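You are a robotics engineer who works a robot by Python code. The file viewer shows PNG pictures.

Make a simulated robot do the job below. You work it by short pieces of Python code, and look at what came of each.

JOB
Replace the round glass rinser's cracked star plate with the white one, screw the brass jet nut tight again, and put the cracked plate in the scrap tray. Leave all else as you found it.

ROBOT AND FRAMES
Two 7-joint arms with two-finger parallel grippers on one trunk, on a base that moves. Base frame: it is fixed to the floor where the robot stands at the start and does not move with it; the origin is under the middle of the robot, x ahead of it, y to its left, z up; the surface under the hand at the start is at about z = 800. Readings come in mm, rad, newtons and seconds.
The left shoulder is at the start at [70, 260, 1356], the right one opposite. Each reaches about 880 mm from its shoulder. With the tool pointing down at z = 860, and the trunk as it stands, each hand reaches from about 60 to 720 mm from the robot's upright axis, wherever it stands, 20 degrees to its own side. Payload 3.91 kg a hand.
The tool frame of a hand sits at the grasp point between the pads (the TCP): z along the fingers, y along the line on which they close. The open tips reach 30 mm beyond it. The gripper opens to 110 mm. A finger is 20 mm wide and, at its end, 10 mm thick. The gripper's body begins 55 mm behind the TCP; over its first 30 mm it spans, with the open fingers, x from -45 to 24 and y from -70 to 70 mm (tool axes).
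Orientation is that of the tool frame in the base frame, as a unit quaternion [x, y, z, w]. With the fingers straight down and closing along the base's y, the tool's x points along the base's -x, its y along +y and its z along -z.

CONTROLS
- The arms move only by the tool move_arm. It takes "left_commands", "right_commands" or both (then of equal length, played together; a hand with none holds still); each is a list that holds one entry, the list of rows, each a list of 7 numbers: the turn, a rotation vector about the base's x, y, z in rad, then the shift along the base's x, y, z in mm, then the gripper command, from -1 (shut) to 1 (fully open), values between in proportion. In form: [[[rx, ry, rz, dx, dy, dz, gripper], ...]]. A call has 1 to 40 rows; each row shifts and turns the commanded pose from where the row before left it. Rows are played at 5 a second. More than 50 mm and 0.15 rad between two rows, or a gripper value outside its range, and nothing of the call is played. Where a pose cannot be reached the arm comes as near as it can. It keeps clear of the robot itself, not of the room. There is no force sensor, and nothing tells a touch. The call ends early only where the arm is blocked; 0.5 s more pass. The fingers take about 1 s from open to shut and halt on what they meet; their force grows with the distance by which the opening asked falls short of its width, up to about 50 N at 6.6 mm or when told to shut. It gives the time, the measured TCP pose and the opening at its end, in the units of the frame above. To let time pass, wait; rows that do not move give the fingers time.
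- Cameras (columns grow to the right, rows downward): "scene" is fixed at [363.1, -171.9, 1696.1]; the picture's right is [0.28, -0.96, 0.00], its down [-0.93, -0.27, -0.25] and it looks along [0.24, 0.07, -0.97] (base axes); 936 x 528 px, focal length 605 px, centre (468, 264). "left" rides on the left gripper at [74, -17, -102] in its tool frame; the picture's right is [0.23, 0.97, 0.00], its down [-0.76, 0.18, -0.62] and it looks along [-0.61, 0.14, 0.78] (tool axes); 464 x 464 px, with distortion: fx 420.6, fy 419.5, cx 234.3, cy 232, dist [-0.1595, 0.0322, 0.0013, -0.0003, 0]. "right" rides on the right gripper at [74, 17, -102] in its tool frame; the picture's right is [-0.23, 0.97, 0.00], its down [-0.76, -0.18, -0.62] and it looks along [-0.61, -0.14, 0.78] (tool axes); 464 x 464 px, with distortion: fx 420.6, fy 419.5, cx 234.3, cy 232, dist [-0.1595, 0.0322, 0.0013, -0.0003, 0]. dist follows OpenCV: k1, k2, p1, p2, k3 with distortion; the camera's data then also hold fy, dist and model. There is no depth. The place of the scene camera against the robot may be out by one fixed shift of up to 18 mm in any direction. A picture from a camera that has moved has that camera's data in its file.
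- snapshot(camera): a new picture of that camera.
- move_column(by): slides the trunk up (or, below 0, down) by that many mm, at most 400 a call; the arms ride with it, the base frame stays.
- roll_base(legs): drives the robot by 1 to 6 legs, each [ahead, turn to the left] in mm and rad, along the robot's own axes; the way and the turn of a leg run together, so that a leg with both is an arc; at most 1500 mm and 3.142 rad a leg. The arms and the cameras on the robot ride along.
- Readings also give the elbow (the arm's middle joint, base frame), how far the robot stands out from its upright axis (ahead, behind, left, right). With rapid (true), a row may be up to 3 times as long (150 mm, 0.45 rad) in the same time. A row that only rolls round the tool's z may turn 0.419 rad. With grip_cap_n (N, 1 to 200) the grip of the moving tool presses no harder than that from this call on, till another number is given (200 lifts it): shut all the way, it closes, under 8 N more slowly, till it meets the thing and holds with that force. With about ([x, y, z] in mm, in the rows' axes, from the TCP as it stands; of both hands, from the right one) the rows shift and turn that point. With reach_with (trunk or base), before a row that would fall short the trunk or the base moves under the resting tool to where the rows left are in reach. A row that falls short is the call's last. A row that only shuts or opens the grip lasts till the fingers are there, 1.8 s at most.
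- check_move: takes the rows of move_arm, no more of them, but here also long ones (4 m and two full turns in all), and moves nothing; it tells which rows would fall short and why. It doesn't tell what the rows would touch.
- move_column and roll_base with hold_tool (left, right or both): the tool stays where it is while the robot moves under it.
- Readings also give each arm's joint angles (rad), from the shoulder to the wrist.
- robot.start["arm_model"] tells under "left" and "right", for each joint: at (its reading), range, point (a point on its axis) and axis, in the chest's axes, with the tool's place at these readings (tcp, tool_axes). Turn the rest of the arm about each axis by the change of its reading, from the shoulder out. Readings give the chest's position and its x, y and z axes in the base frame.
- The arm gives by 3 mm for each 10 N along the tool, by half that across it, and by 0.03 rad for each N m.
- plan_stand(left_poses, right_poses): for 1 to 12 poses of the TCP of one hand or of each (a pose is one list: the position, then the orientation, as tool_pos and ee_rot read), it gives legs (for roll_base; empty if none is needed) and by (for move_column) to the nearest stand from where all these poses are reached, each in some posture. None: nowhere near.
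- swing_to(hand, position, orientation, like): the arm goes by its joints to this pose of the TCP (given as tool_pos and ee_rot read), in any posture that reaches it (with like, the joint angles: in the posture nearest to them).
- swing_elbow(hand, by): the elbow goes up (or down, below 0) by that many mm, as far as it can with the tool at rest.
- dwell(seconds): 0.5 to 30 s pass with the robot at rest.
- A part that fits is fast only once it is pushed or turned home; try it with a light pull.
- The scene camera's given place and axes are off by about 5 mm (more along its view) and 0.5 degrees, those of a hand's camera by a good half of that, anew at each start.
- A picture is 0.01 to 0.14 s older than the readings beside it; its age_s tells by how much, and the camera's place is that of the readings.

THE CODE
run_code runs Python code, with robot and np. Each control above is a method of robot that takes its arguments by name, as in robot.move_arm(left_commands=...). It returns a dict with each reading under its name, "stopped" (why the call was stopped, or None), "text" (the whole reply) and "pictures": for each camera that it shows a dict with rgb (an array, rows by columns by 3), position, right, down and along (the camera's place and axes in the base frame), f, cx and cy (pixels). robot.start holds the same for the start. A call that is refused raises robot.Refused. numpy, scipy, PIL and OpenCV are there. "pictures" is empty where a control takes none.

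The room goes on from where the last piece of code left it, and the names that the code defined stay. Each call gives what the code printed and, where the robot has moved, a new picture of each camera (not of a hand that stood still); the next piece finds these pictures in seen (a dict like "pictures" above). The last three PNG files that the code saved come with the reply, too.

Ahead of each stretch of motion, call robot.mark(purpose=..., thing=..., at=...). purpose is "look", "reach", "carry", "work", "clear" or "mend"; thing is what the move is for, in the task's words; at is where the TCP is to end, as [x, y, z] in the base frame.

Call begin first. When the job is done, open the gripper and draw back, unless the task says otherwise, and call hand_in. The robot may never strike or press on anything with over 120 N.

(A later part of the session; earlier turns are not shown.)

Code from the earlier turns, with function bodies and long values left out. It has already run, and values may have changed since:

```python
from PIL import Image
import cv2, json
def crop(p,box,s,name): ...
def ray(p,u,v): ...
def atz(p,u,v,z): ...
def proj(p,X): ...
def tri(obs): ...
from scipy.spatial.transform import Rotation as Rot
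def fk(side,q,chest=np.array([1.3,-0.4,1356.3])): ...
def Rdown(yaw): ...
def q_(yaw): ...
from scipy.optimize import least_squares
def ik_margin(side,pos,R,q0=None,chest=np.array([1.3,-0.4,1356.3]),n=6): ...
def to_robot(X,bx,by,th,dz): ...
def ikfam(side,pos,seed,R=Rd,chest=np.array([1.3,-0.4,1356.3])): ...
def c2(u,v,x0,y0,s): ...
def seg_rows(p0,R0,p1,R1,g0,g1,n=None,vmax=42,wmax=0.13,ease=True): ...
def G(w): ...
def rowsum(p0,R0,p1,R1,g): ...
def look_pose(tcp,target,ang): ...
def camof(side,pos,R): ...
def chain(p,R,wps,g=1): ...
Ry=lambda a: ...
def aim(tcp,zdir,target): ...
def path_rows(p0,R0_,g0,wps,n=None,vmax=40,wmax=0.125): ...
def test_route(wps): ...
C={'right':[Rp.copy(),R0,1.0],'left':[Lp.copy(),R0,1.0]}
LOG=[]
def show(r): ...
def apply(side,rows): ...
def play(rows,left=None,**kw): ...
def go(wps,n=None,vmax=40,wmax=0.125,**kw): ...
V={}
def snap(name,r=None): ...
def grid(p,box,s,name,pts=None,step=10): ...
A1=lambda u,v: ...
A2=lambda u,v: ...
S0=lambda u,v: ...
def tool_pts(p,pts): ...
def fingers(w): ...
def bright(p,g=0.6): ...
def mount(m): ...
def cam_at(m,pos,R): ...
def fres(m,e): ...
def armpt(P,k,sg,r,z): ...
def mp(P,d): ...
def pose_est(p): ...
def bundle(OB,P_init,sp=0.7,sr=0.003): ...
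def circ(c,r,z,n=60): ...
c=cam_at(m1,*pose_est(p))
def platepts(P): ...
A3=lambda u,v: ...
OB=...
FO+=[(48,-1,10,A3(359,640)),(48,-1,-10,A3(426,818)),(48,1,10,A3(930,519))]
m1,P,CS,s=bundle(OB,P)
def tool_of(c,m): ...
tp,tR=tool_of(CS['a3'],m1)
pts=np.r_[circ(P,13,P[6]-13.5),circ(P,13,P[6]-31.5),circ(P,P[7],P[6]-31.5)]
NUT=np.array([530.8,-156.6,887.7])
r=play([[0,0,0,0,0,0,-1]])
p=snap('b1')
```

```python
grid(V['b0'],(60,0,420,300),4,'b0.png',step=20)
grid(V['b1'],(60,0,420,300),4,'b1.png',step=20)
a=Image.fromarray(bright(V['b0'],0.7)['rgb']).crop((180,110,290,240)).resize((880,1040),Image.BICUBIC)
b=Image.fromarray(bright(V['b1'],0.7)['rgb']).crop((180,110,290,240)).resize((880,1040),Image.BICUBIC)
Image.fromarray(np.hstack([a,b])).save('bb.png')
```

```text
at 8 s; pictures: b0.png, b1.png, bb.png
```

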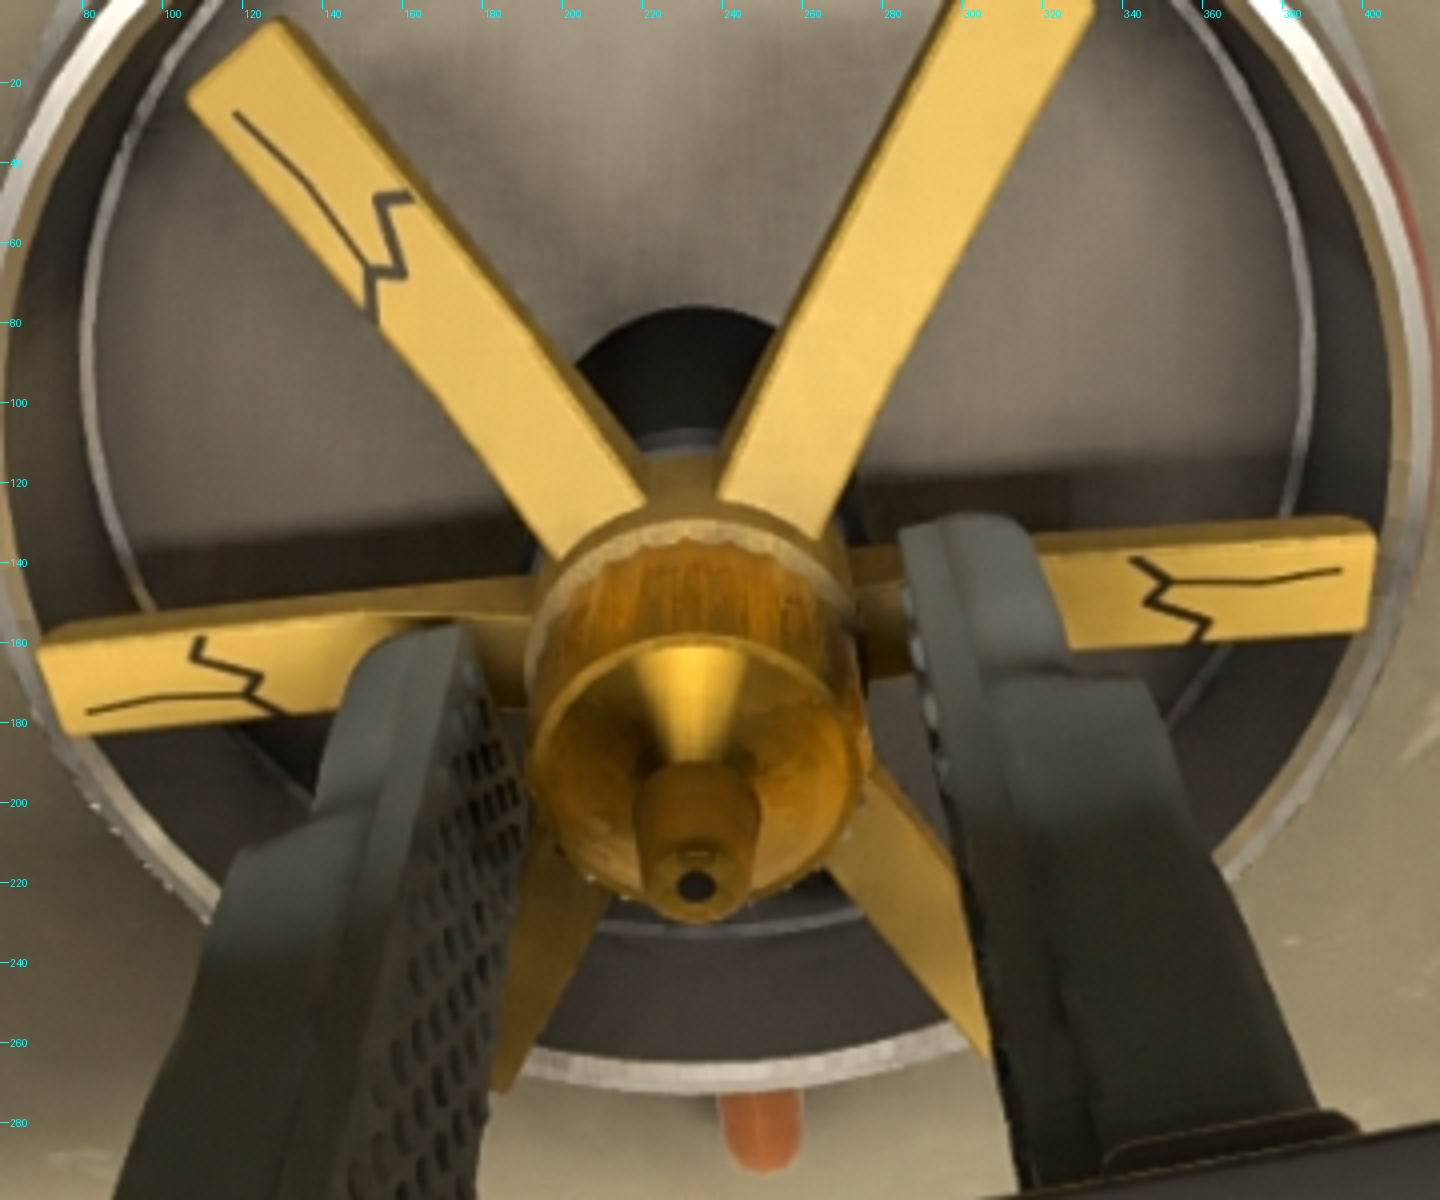

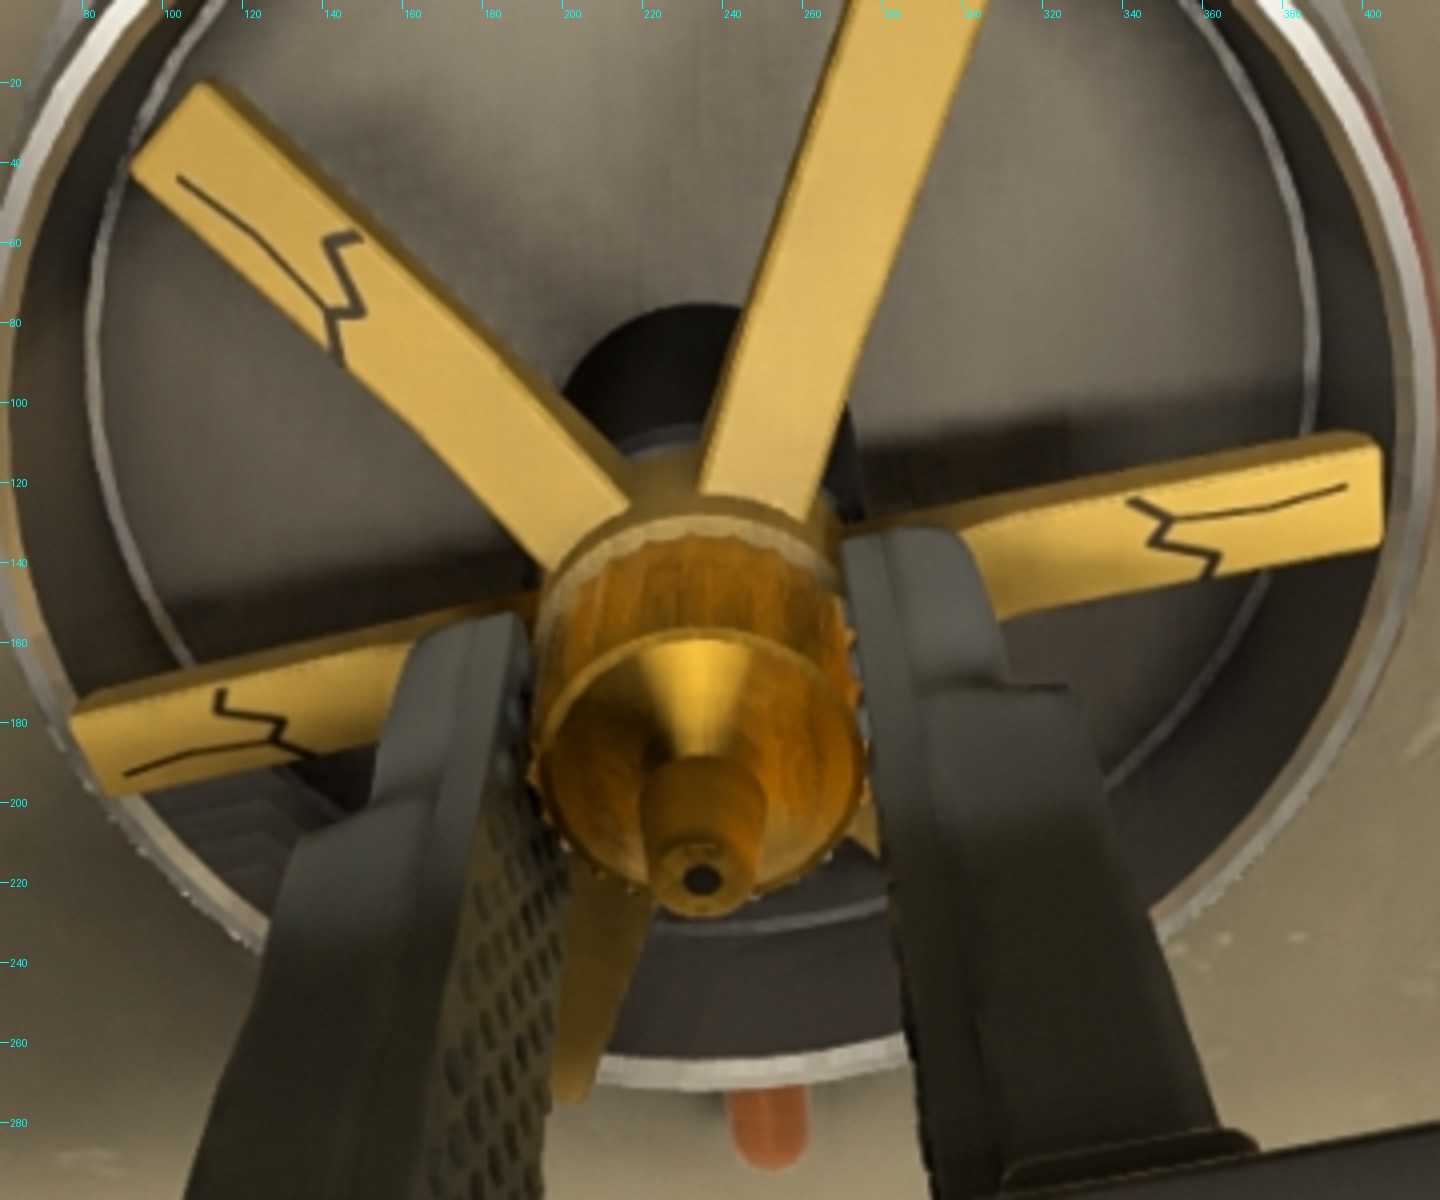

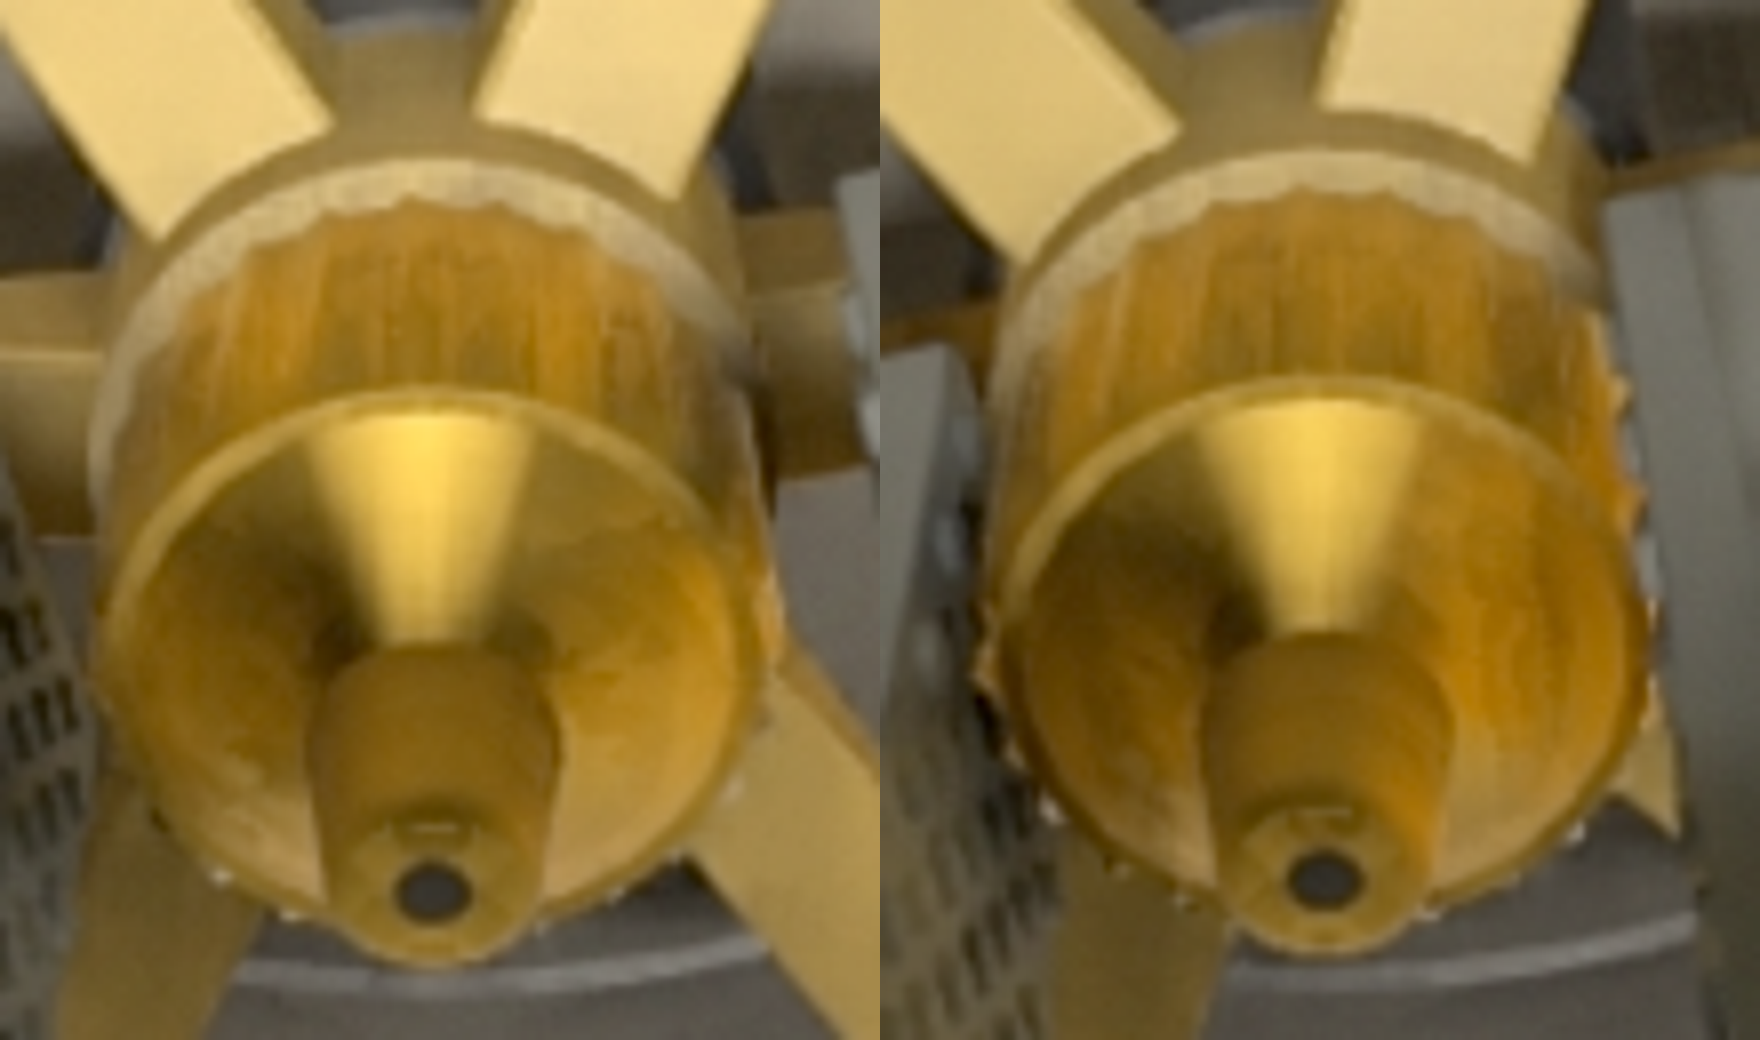

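```python
B=lambda u,v:c2(u,v,60,0,4)
ob0=[(('n',),B(696,885)),(('t',3,1),B(187,98)),(('t',3,-1),B(279,22)),(('t',4,-1),B(38,651)),(('t',4,1),B(73,735)),(('t',1,1),B(1376,535)),(('t',1,-1),B(1364,627)),(('r',3,1),B(559,560)),(('r',3,-1),B(648,500)),(('r',2,1),B(716,496)),(('r',2,-1),B(816,539))]
ob1=[(('n',),B(702,878)),(('t',3,1),B(130,168)),(('t',3,-1),B(204,83)),(('t',4,-1),B(69,721)),(('t',4,1),B(114,797)),(('t',1,1),B(1382,447)),(('t',1,-1),B(1381,545)),(('r',3,1),B(551,572)),(('r',3,-1),B(631,503)),(('r',2,1),B(700,493)),(('r',2,-1),B(805,520))]
def plate_in_tool(ob,Pm,m,tilt=True):
    c=cam_at(m,[0,0,0],Rdown(0))
    def res(z):
        Q=Pm.copy();Q[:2]=0;Q[3]=z[3];Q[[2,6,8]]-=Pm[2]
        Rt=Rot.from_rotvec([z[4],z[5],0])
        return np.r_[np.concatenate([proj(c,Rt.apply(mp(Q,d))+z[:3])[0]-uv for d,uv in ob]),z[4:6]*(1 if tilt else 1e4)]
    s=least_squares(res,[0,0,-40,Pm[3],0,0]); 
    print('centre,z arm top rel TCP',s.x[:3].round(2),'angle',np.degrees(s.x[3]).round(2),'tilt',s.x[4:].round(3),'rms',np.sqrt(np.mean(s.fun**2)).round(2)); return s.x
for ob in (ob0,ob1):
    plate_in_tool(ob,P,m1);plate_in_tool(ob[1:],P,m1)
p=snap('b2'); print(np.abs(p['rgb'].astype(int)-V['b1']['rgb']).mean(), LOG[-1]['clock'])
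grid(V['b2'],(60,0,420,300),3,'b1.png',step=20)
```

```text
centre,z arm top rel TCP [  0.69  -0.57 -39.47] angle 22.2 tilt [ 0.001 -0.004] rms 0.39
centre,z arm top rel TCP [  0.72  -0.58 -39.47] angle 22.24 tilt [-0.002 -0.014] rms 0.34
centre,z arm top rel TCP [  0.4   -0.01 -39.53] angle 29.86 tilt [ 0.004 -0.006] rms 0.35
centre,z arm top rel TCP [  0.41  -0.01 -39.54] angle 29.86 tilt [ 0.003 -0.008] rms 0.36
4.667450084225129 8.2
at 8 s; pictures: b1.png
```

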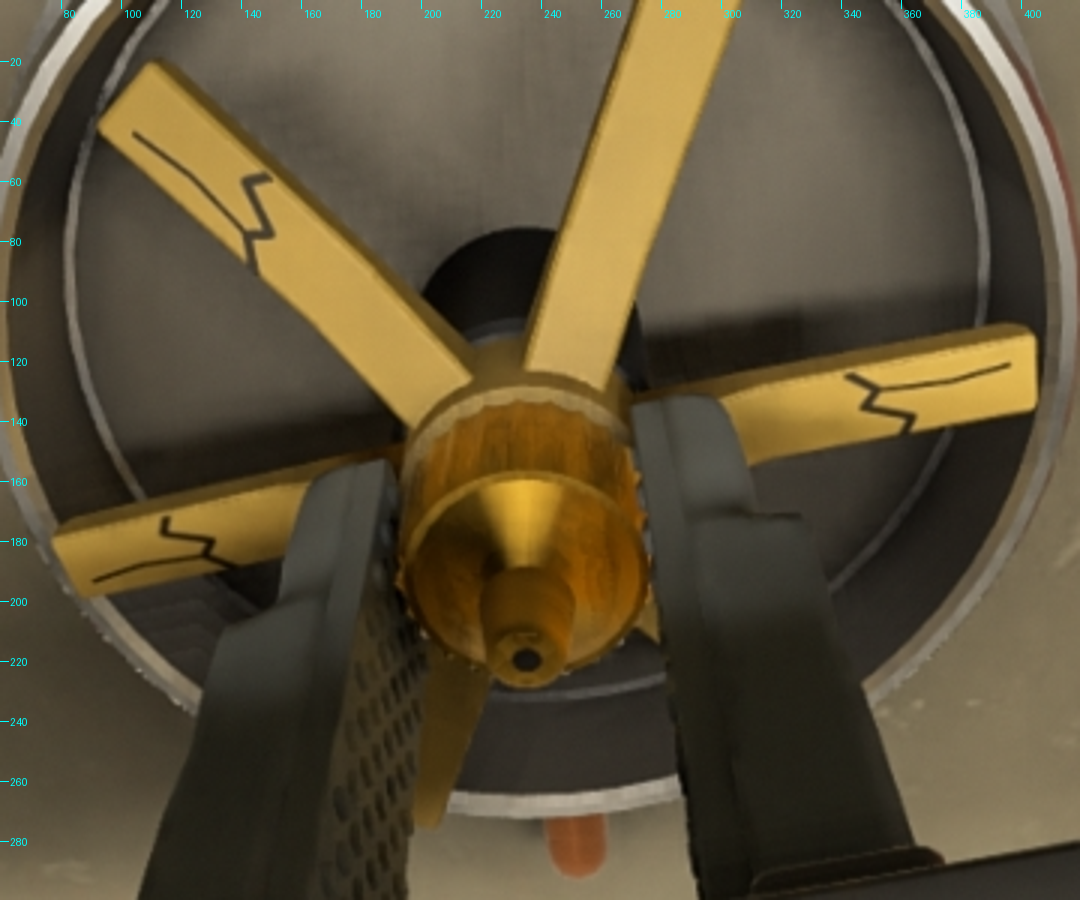

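```python
def unwrap(p,ctr,r,z0,z1,m=None,a0=100,a1=260,s=5):
    c=cam_at(m1,[0,0,0],Rdown(0))
    A=np.radians(np.arange(a0,a1,1/s)); Z=np.arange(z1,z0,-1/(s*4.2))
    AA,ZZ=np.meshgrid(A,Z)
    uv=proj(c,np.c_[ctr[0]+r*np.cos(AA.ravel()),ctr[1]+r*np.sin(AA.ravel()),ZZ.ravel()]).reshape(*AA.shape,2).astype(np.float32)
    return cv2.remap(bright(p,0.8)['rgb'],uv[...,0],uv[...,1],cv2.INTER_CUBIC)
u0=unwrap(V['b0'],[0.69,-0.57],13.2,-37,-12,s=6);u1=unwrap(V['b1'],[0.4,-0.01],13.2,-37,-12,s=6)
Image.fromarray(np.vstack([u0,u1])).save('bb.png')
c=cam_at(m1,[0,0,0],Rdown(0))
pts=np.r_[circ([0.4,0],14.45,-32),circ([0.4,0],13.2,-32),circ([0.4,0],13.2,-14),[[x,y,-30] for x in(-10,0,10) for y in (-14.2,14.2)]]
grid(bright(V['b2'],0.7),(165,100,305,240),8,'b1.png',proj(c,pts))
```

```text
at 8 s; pictures: bb.png, b1.png
```

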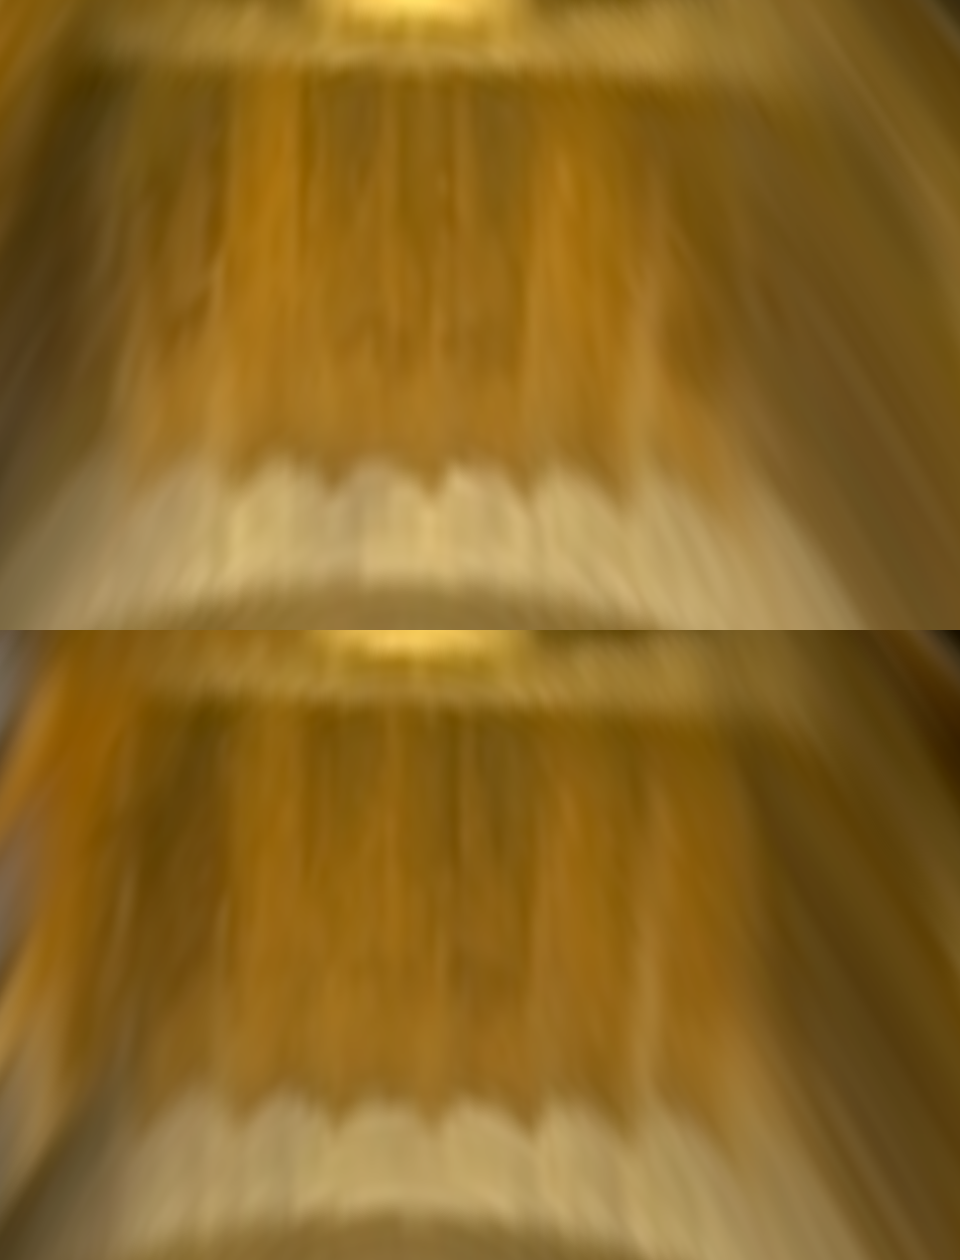

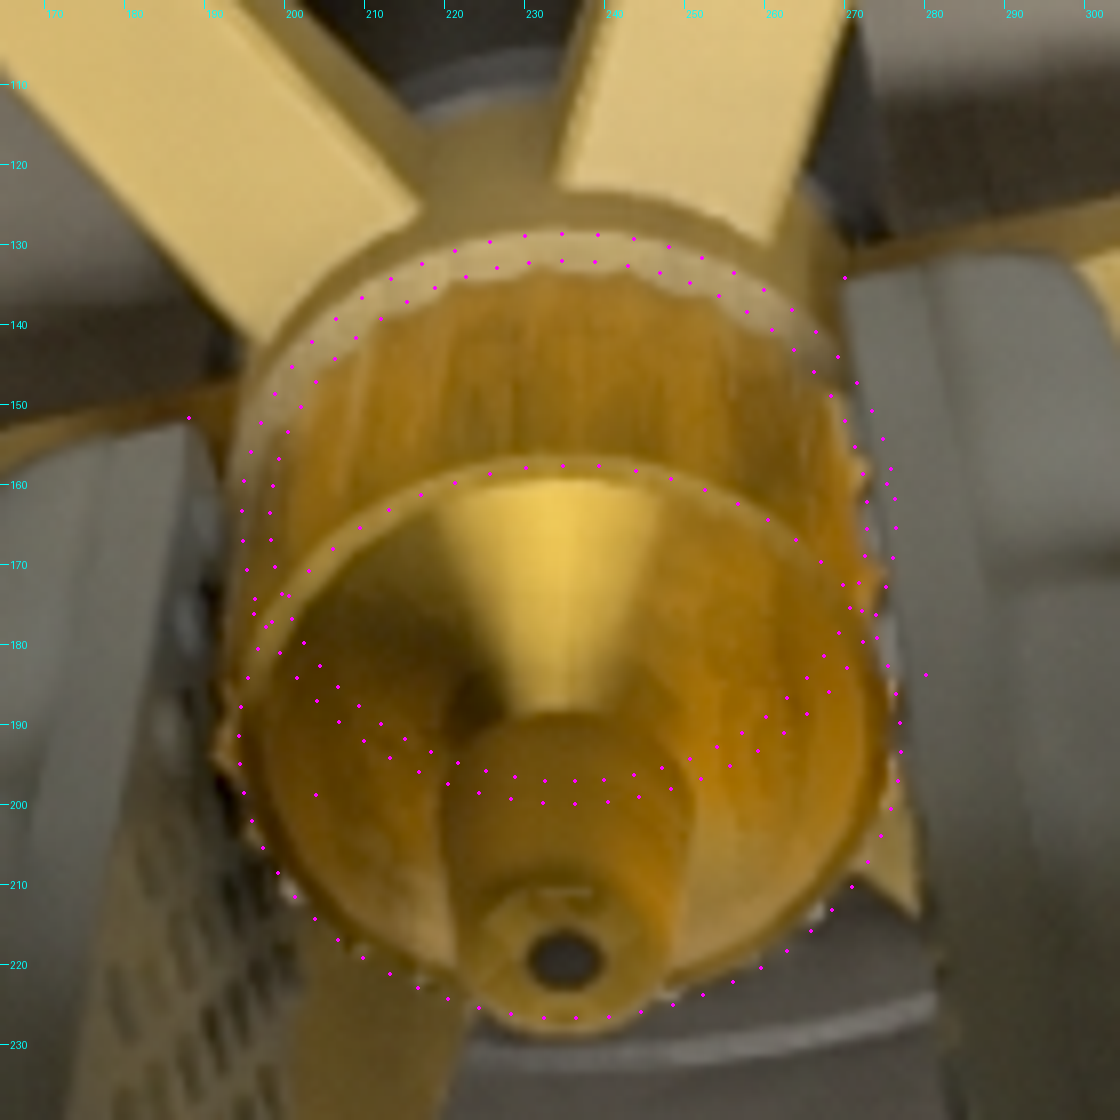

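```python
robot.mark(purpose='mend',thing='brass jet nut',at=[531.1,-157.0,891.7])
r=play([[0,0,0,0,0,0,G(33)],[0,0,0,0.3,-0.4,4,G(33)],[0,0,0,0,0,0,G(33)],[0,0,0,0,0,0,-1]])
p=snap('b3')
grid(V['b3'],(60,0,420,300),4,'b1.png',step=20)
```

```text
t 9.7 stopped None pos [531.7, -157.6, 892.7] w 26.6
  cmd [ 531.1 -157.   891.7] err [ 0.6 -0.6  1. ] roterr [-0.002  0.002 -0.006] q [1.648, 0.321, -1.993, 1.63, -1.171, 0.052, 2.878] chest [0.2, -0.1, 1234.0]
at 10 s; pictures: scene, right, b1.png
```

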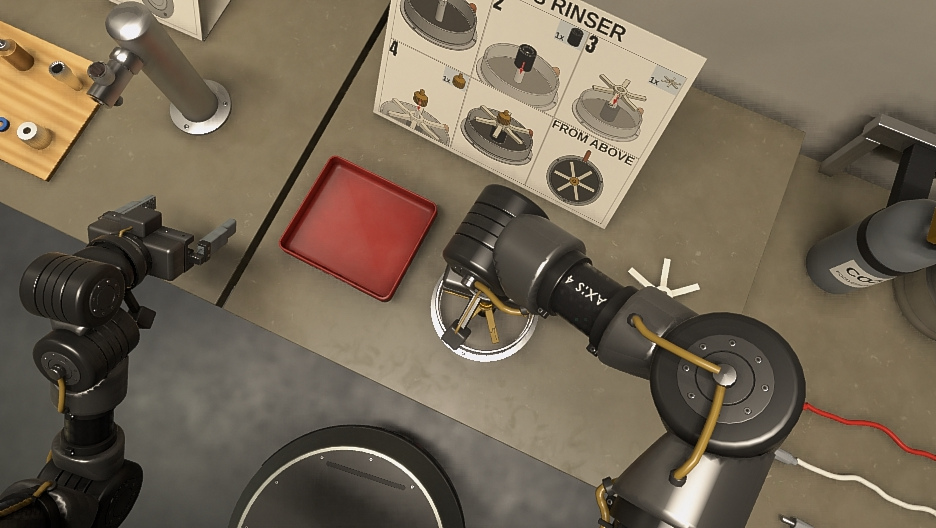

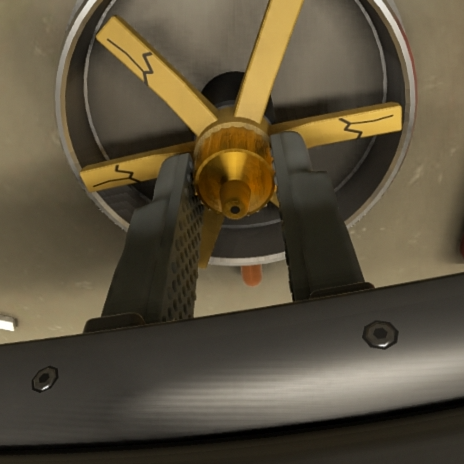

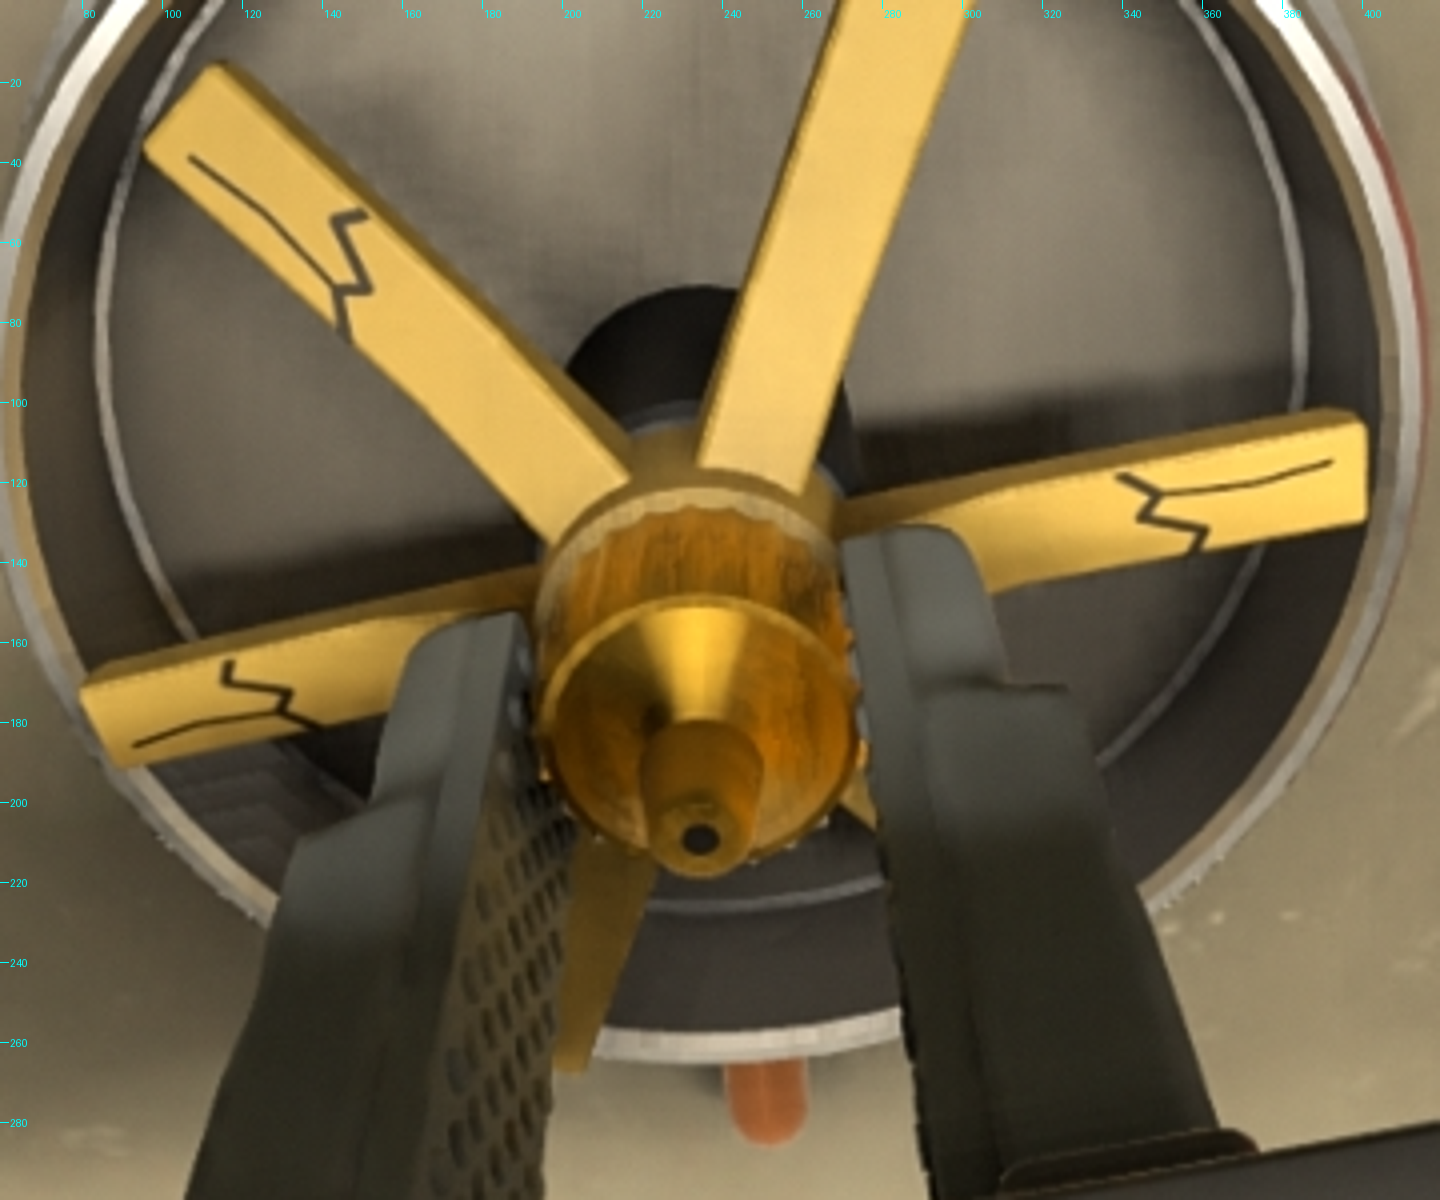

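```python
robot.mark(purpose='work',thing='brass jet nut',at=[531.1,-157.0,893])
def turn(a,dz=0,g=-1,step=0.36,first=None,**kw):
    n=int(np.ceil(abs(a)/step)); w=np.ones(n+1); w[0]=0.5; w[-1]=0.5; w/=w.sum()
    return [[0,0,float(a*k),0,0,float(dz*k),g] for k in w]
r=play(turn(0.8,0.2,step=0.22))
p=snap('c1')
grid(p,(60,0,420,300),4,'b1.png',step=20)
```

```text
t 11.1 stopped None pos [531.7, -158.1, 892.9] w 26.2
  cmd [ 531.1 -157.   891.9] err [ 0.6 -1.1  1. ] roterr [0.    0.    0.007] q [1.7, 0.295, -2.101, 1.644, -1.073, 0.091, 2.105] chest [0.1, 1.3, 1235.2]
at 11 s; pictures: scene, right, b1.png
```

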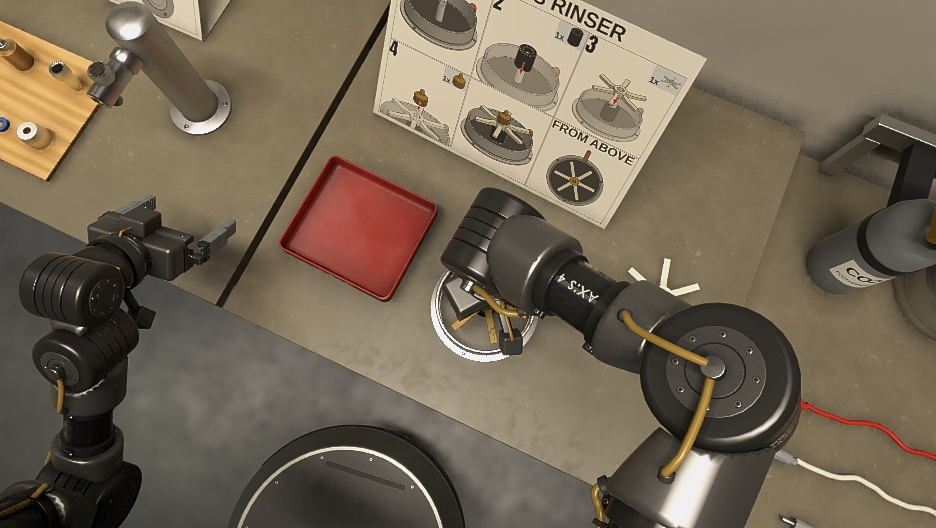

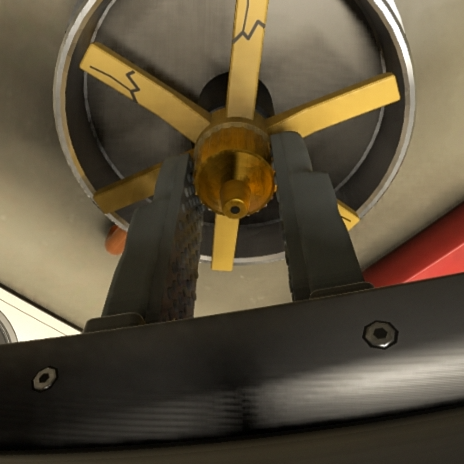

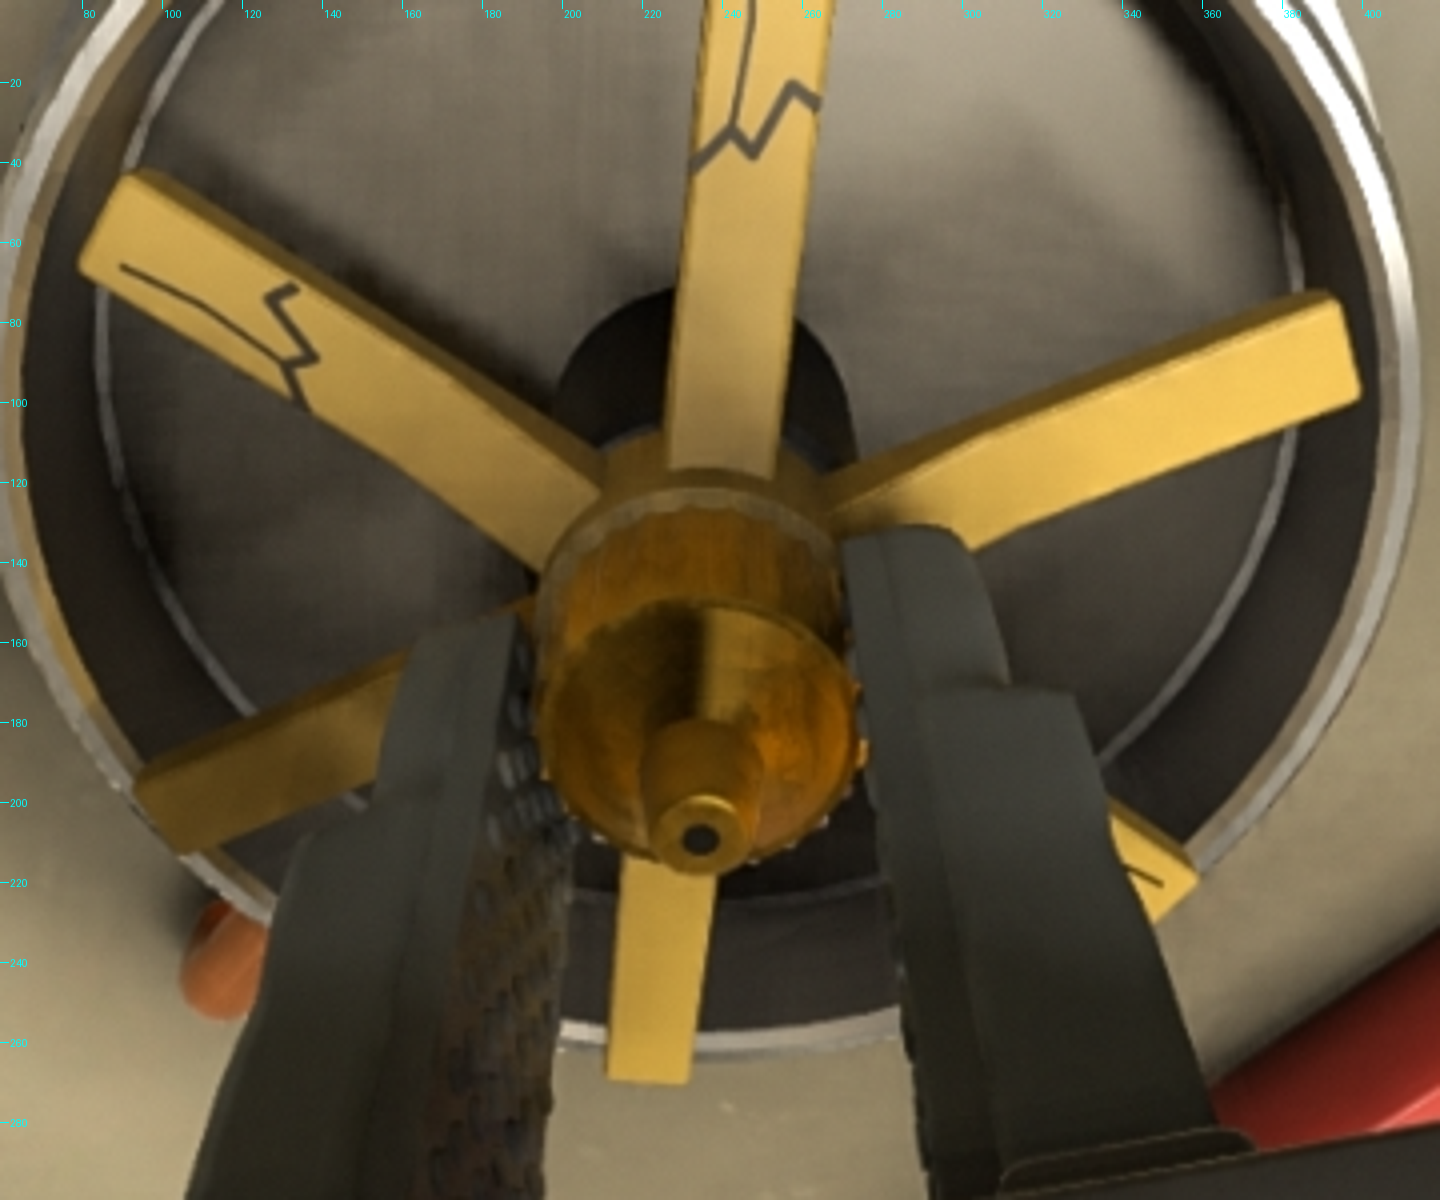

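```python
r=play(turn(4.95,1.6))
print([l for l in r['text'].split('\n') if 'allow' in l])
p=snap('c2')
grid(p,(60,0,420,300),4,'b1.png',step=20)
```

```text
t 14.6 stopped None pos [532.7, -157.9, 894.3] w 26.2
  cmd [ 531.1 -157.   893.5] err [ 1.6 -0.9  0.8] roterr [-0.002  0.001  0.005] q [1.792, 0.236, -2.285, 1.67, -0.899, 0.154, -2.777] chest [-0.3, 0.8, 1235.7]
["right joints allow a turn about the tool's z of: [5.934, -0.349]"]
at 15 s; pictures: scene, right, b1.png
```

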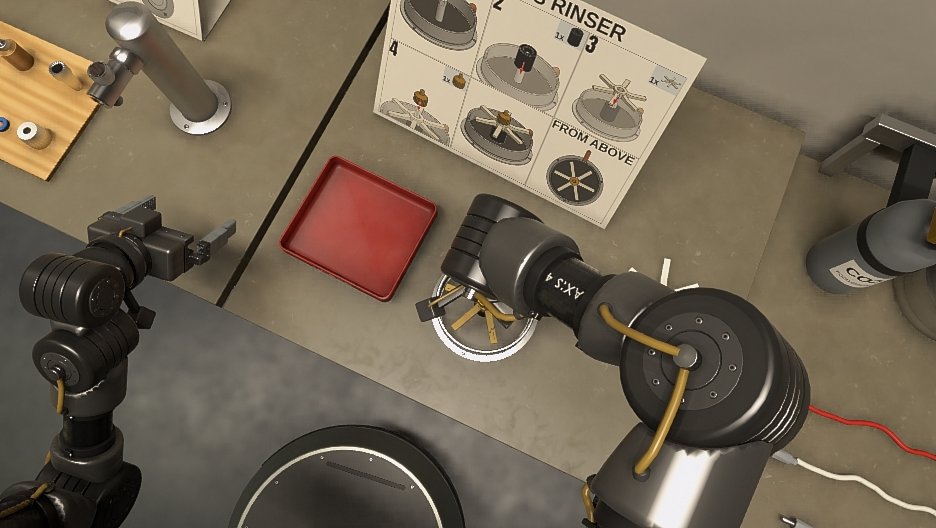

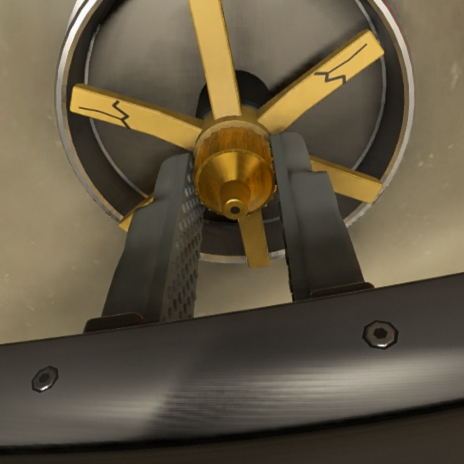

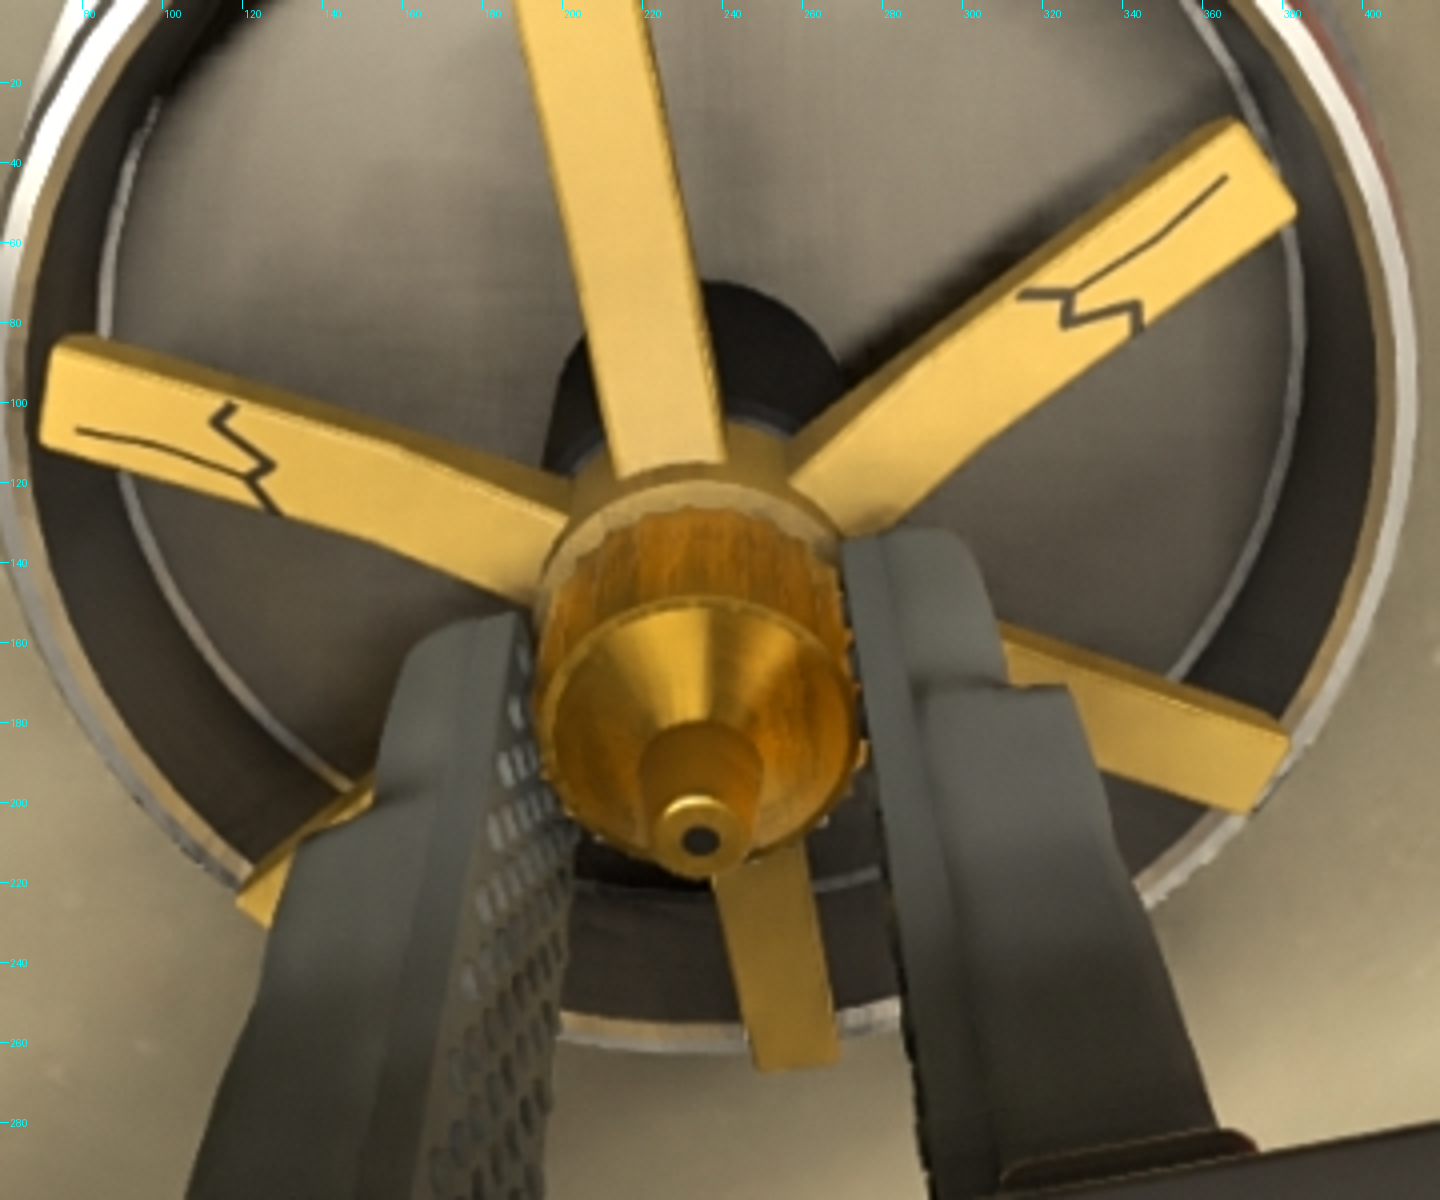

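```python
ob3=[(('t',3,1),B(143,147)),(('t',3,-1),B(215,64)),(('t',4,-1),B(80,691)),(('t',4,1),B(122,767)),(('t',1,1),B(1367,424)),(('t',1,-1),B(1367,519)),(('r',3,1),B(551,545)),(('r',3,-1),B(631,477)),(('r',2,1),B(697,467)),(('r',2,-1),B(801,494))]
obc2=[(('t',3,1),B(39,443)),(('t',3,-1),B(53,346)),(('t',1,1),B(1234,122)),(('t',1,-1),B(1298,211)),(('t',0,1),B(1289,741)),(('t',0,-1),B(1249,812)),(('t',5,1),B(840,1060)),(('t',5,-1),B(758,1071)),(('r',2,1),B(620,477)),(('r',2,-1),B(725,461)),(('r',1,1),B(790,484)),(('r',3,-1),B(568,521))]
plate_in_tool(ob3,P,m1);plate_in_tool(obc2,P,m1)
r=play([[0,0,0,0,0,3,-1]])
p=snap('c3')
grid(p,(60,0,420,300),4,'b1.png',step=20)
```

```text
centre,z arm top rel TCP [ -0.23  -0.04 -43.8 ] angle 29.82 tilt [ 0.007 -0.008] rms 0.34
centre,z arm top rel TCP [ -0.25  -0.15 -45.23] angle 57.33 tilt [-0.004 -0.001] rms 0.44
t 15.0 stopped None pos [532.7, -157.9, 894.3] w 26.2
  cmd [ 531.1 -157.   896.5] err [ 1.6 -0.9 -2.2] roterr [-0.002  0.001  0.005] q [1.794, 0.237, -2.283, 1.674, -0.899, 0.154, -2.775] chest [1.0, 0.4, 1237.2]
at 15 s; pictures: scene, b1.png
```

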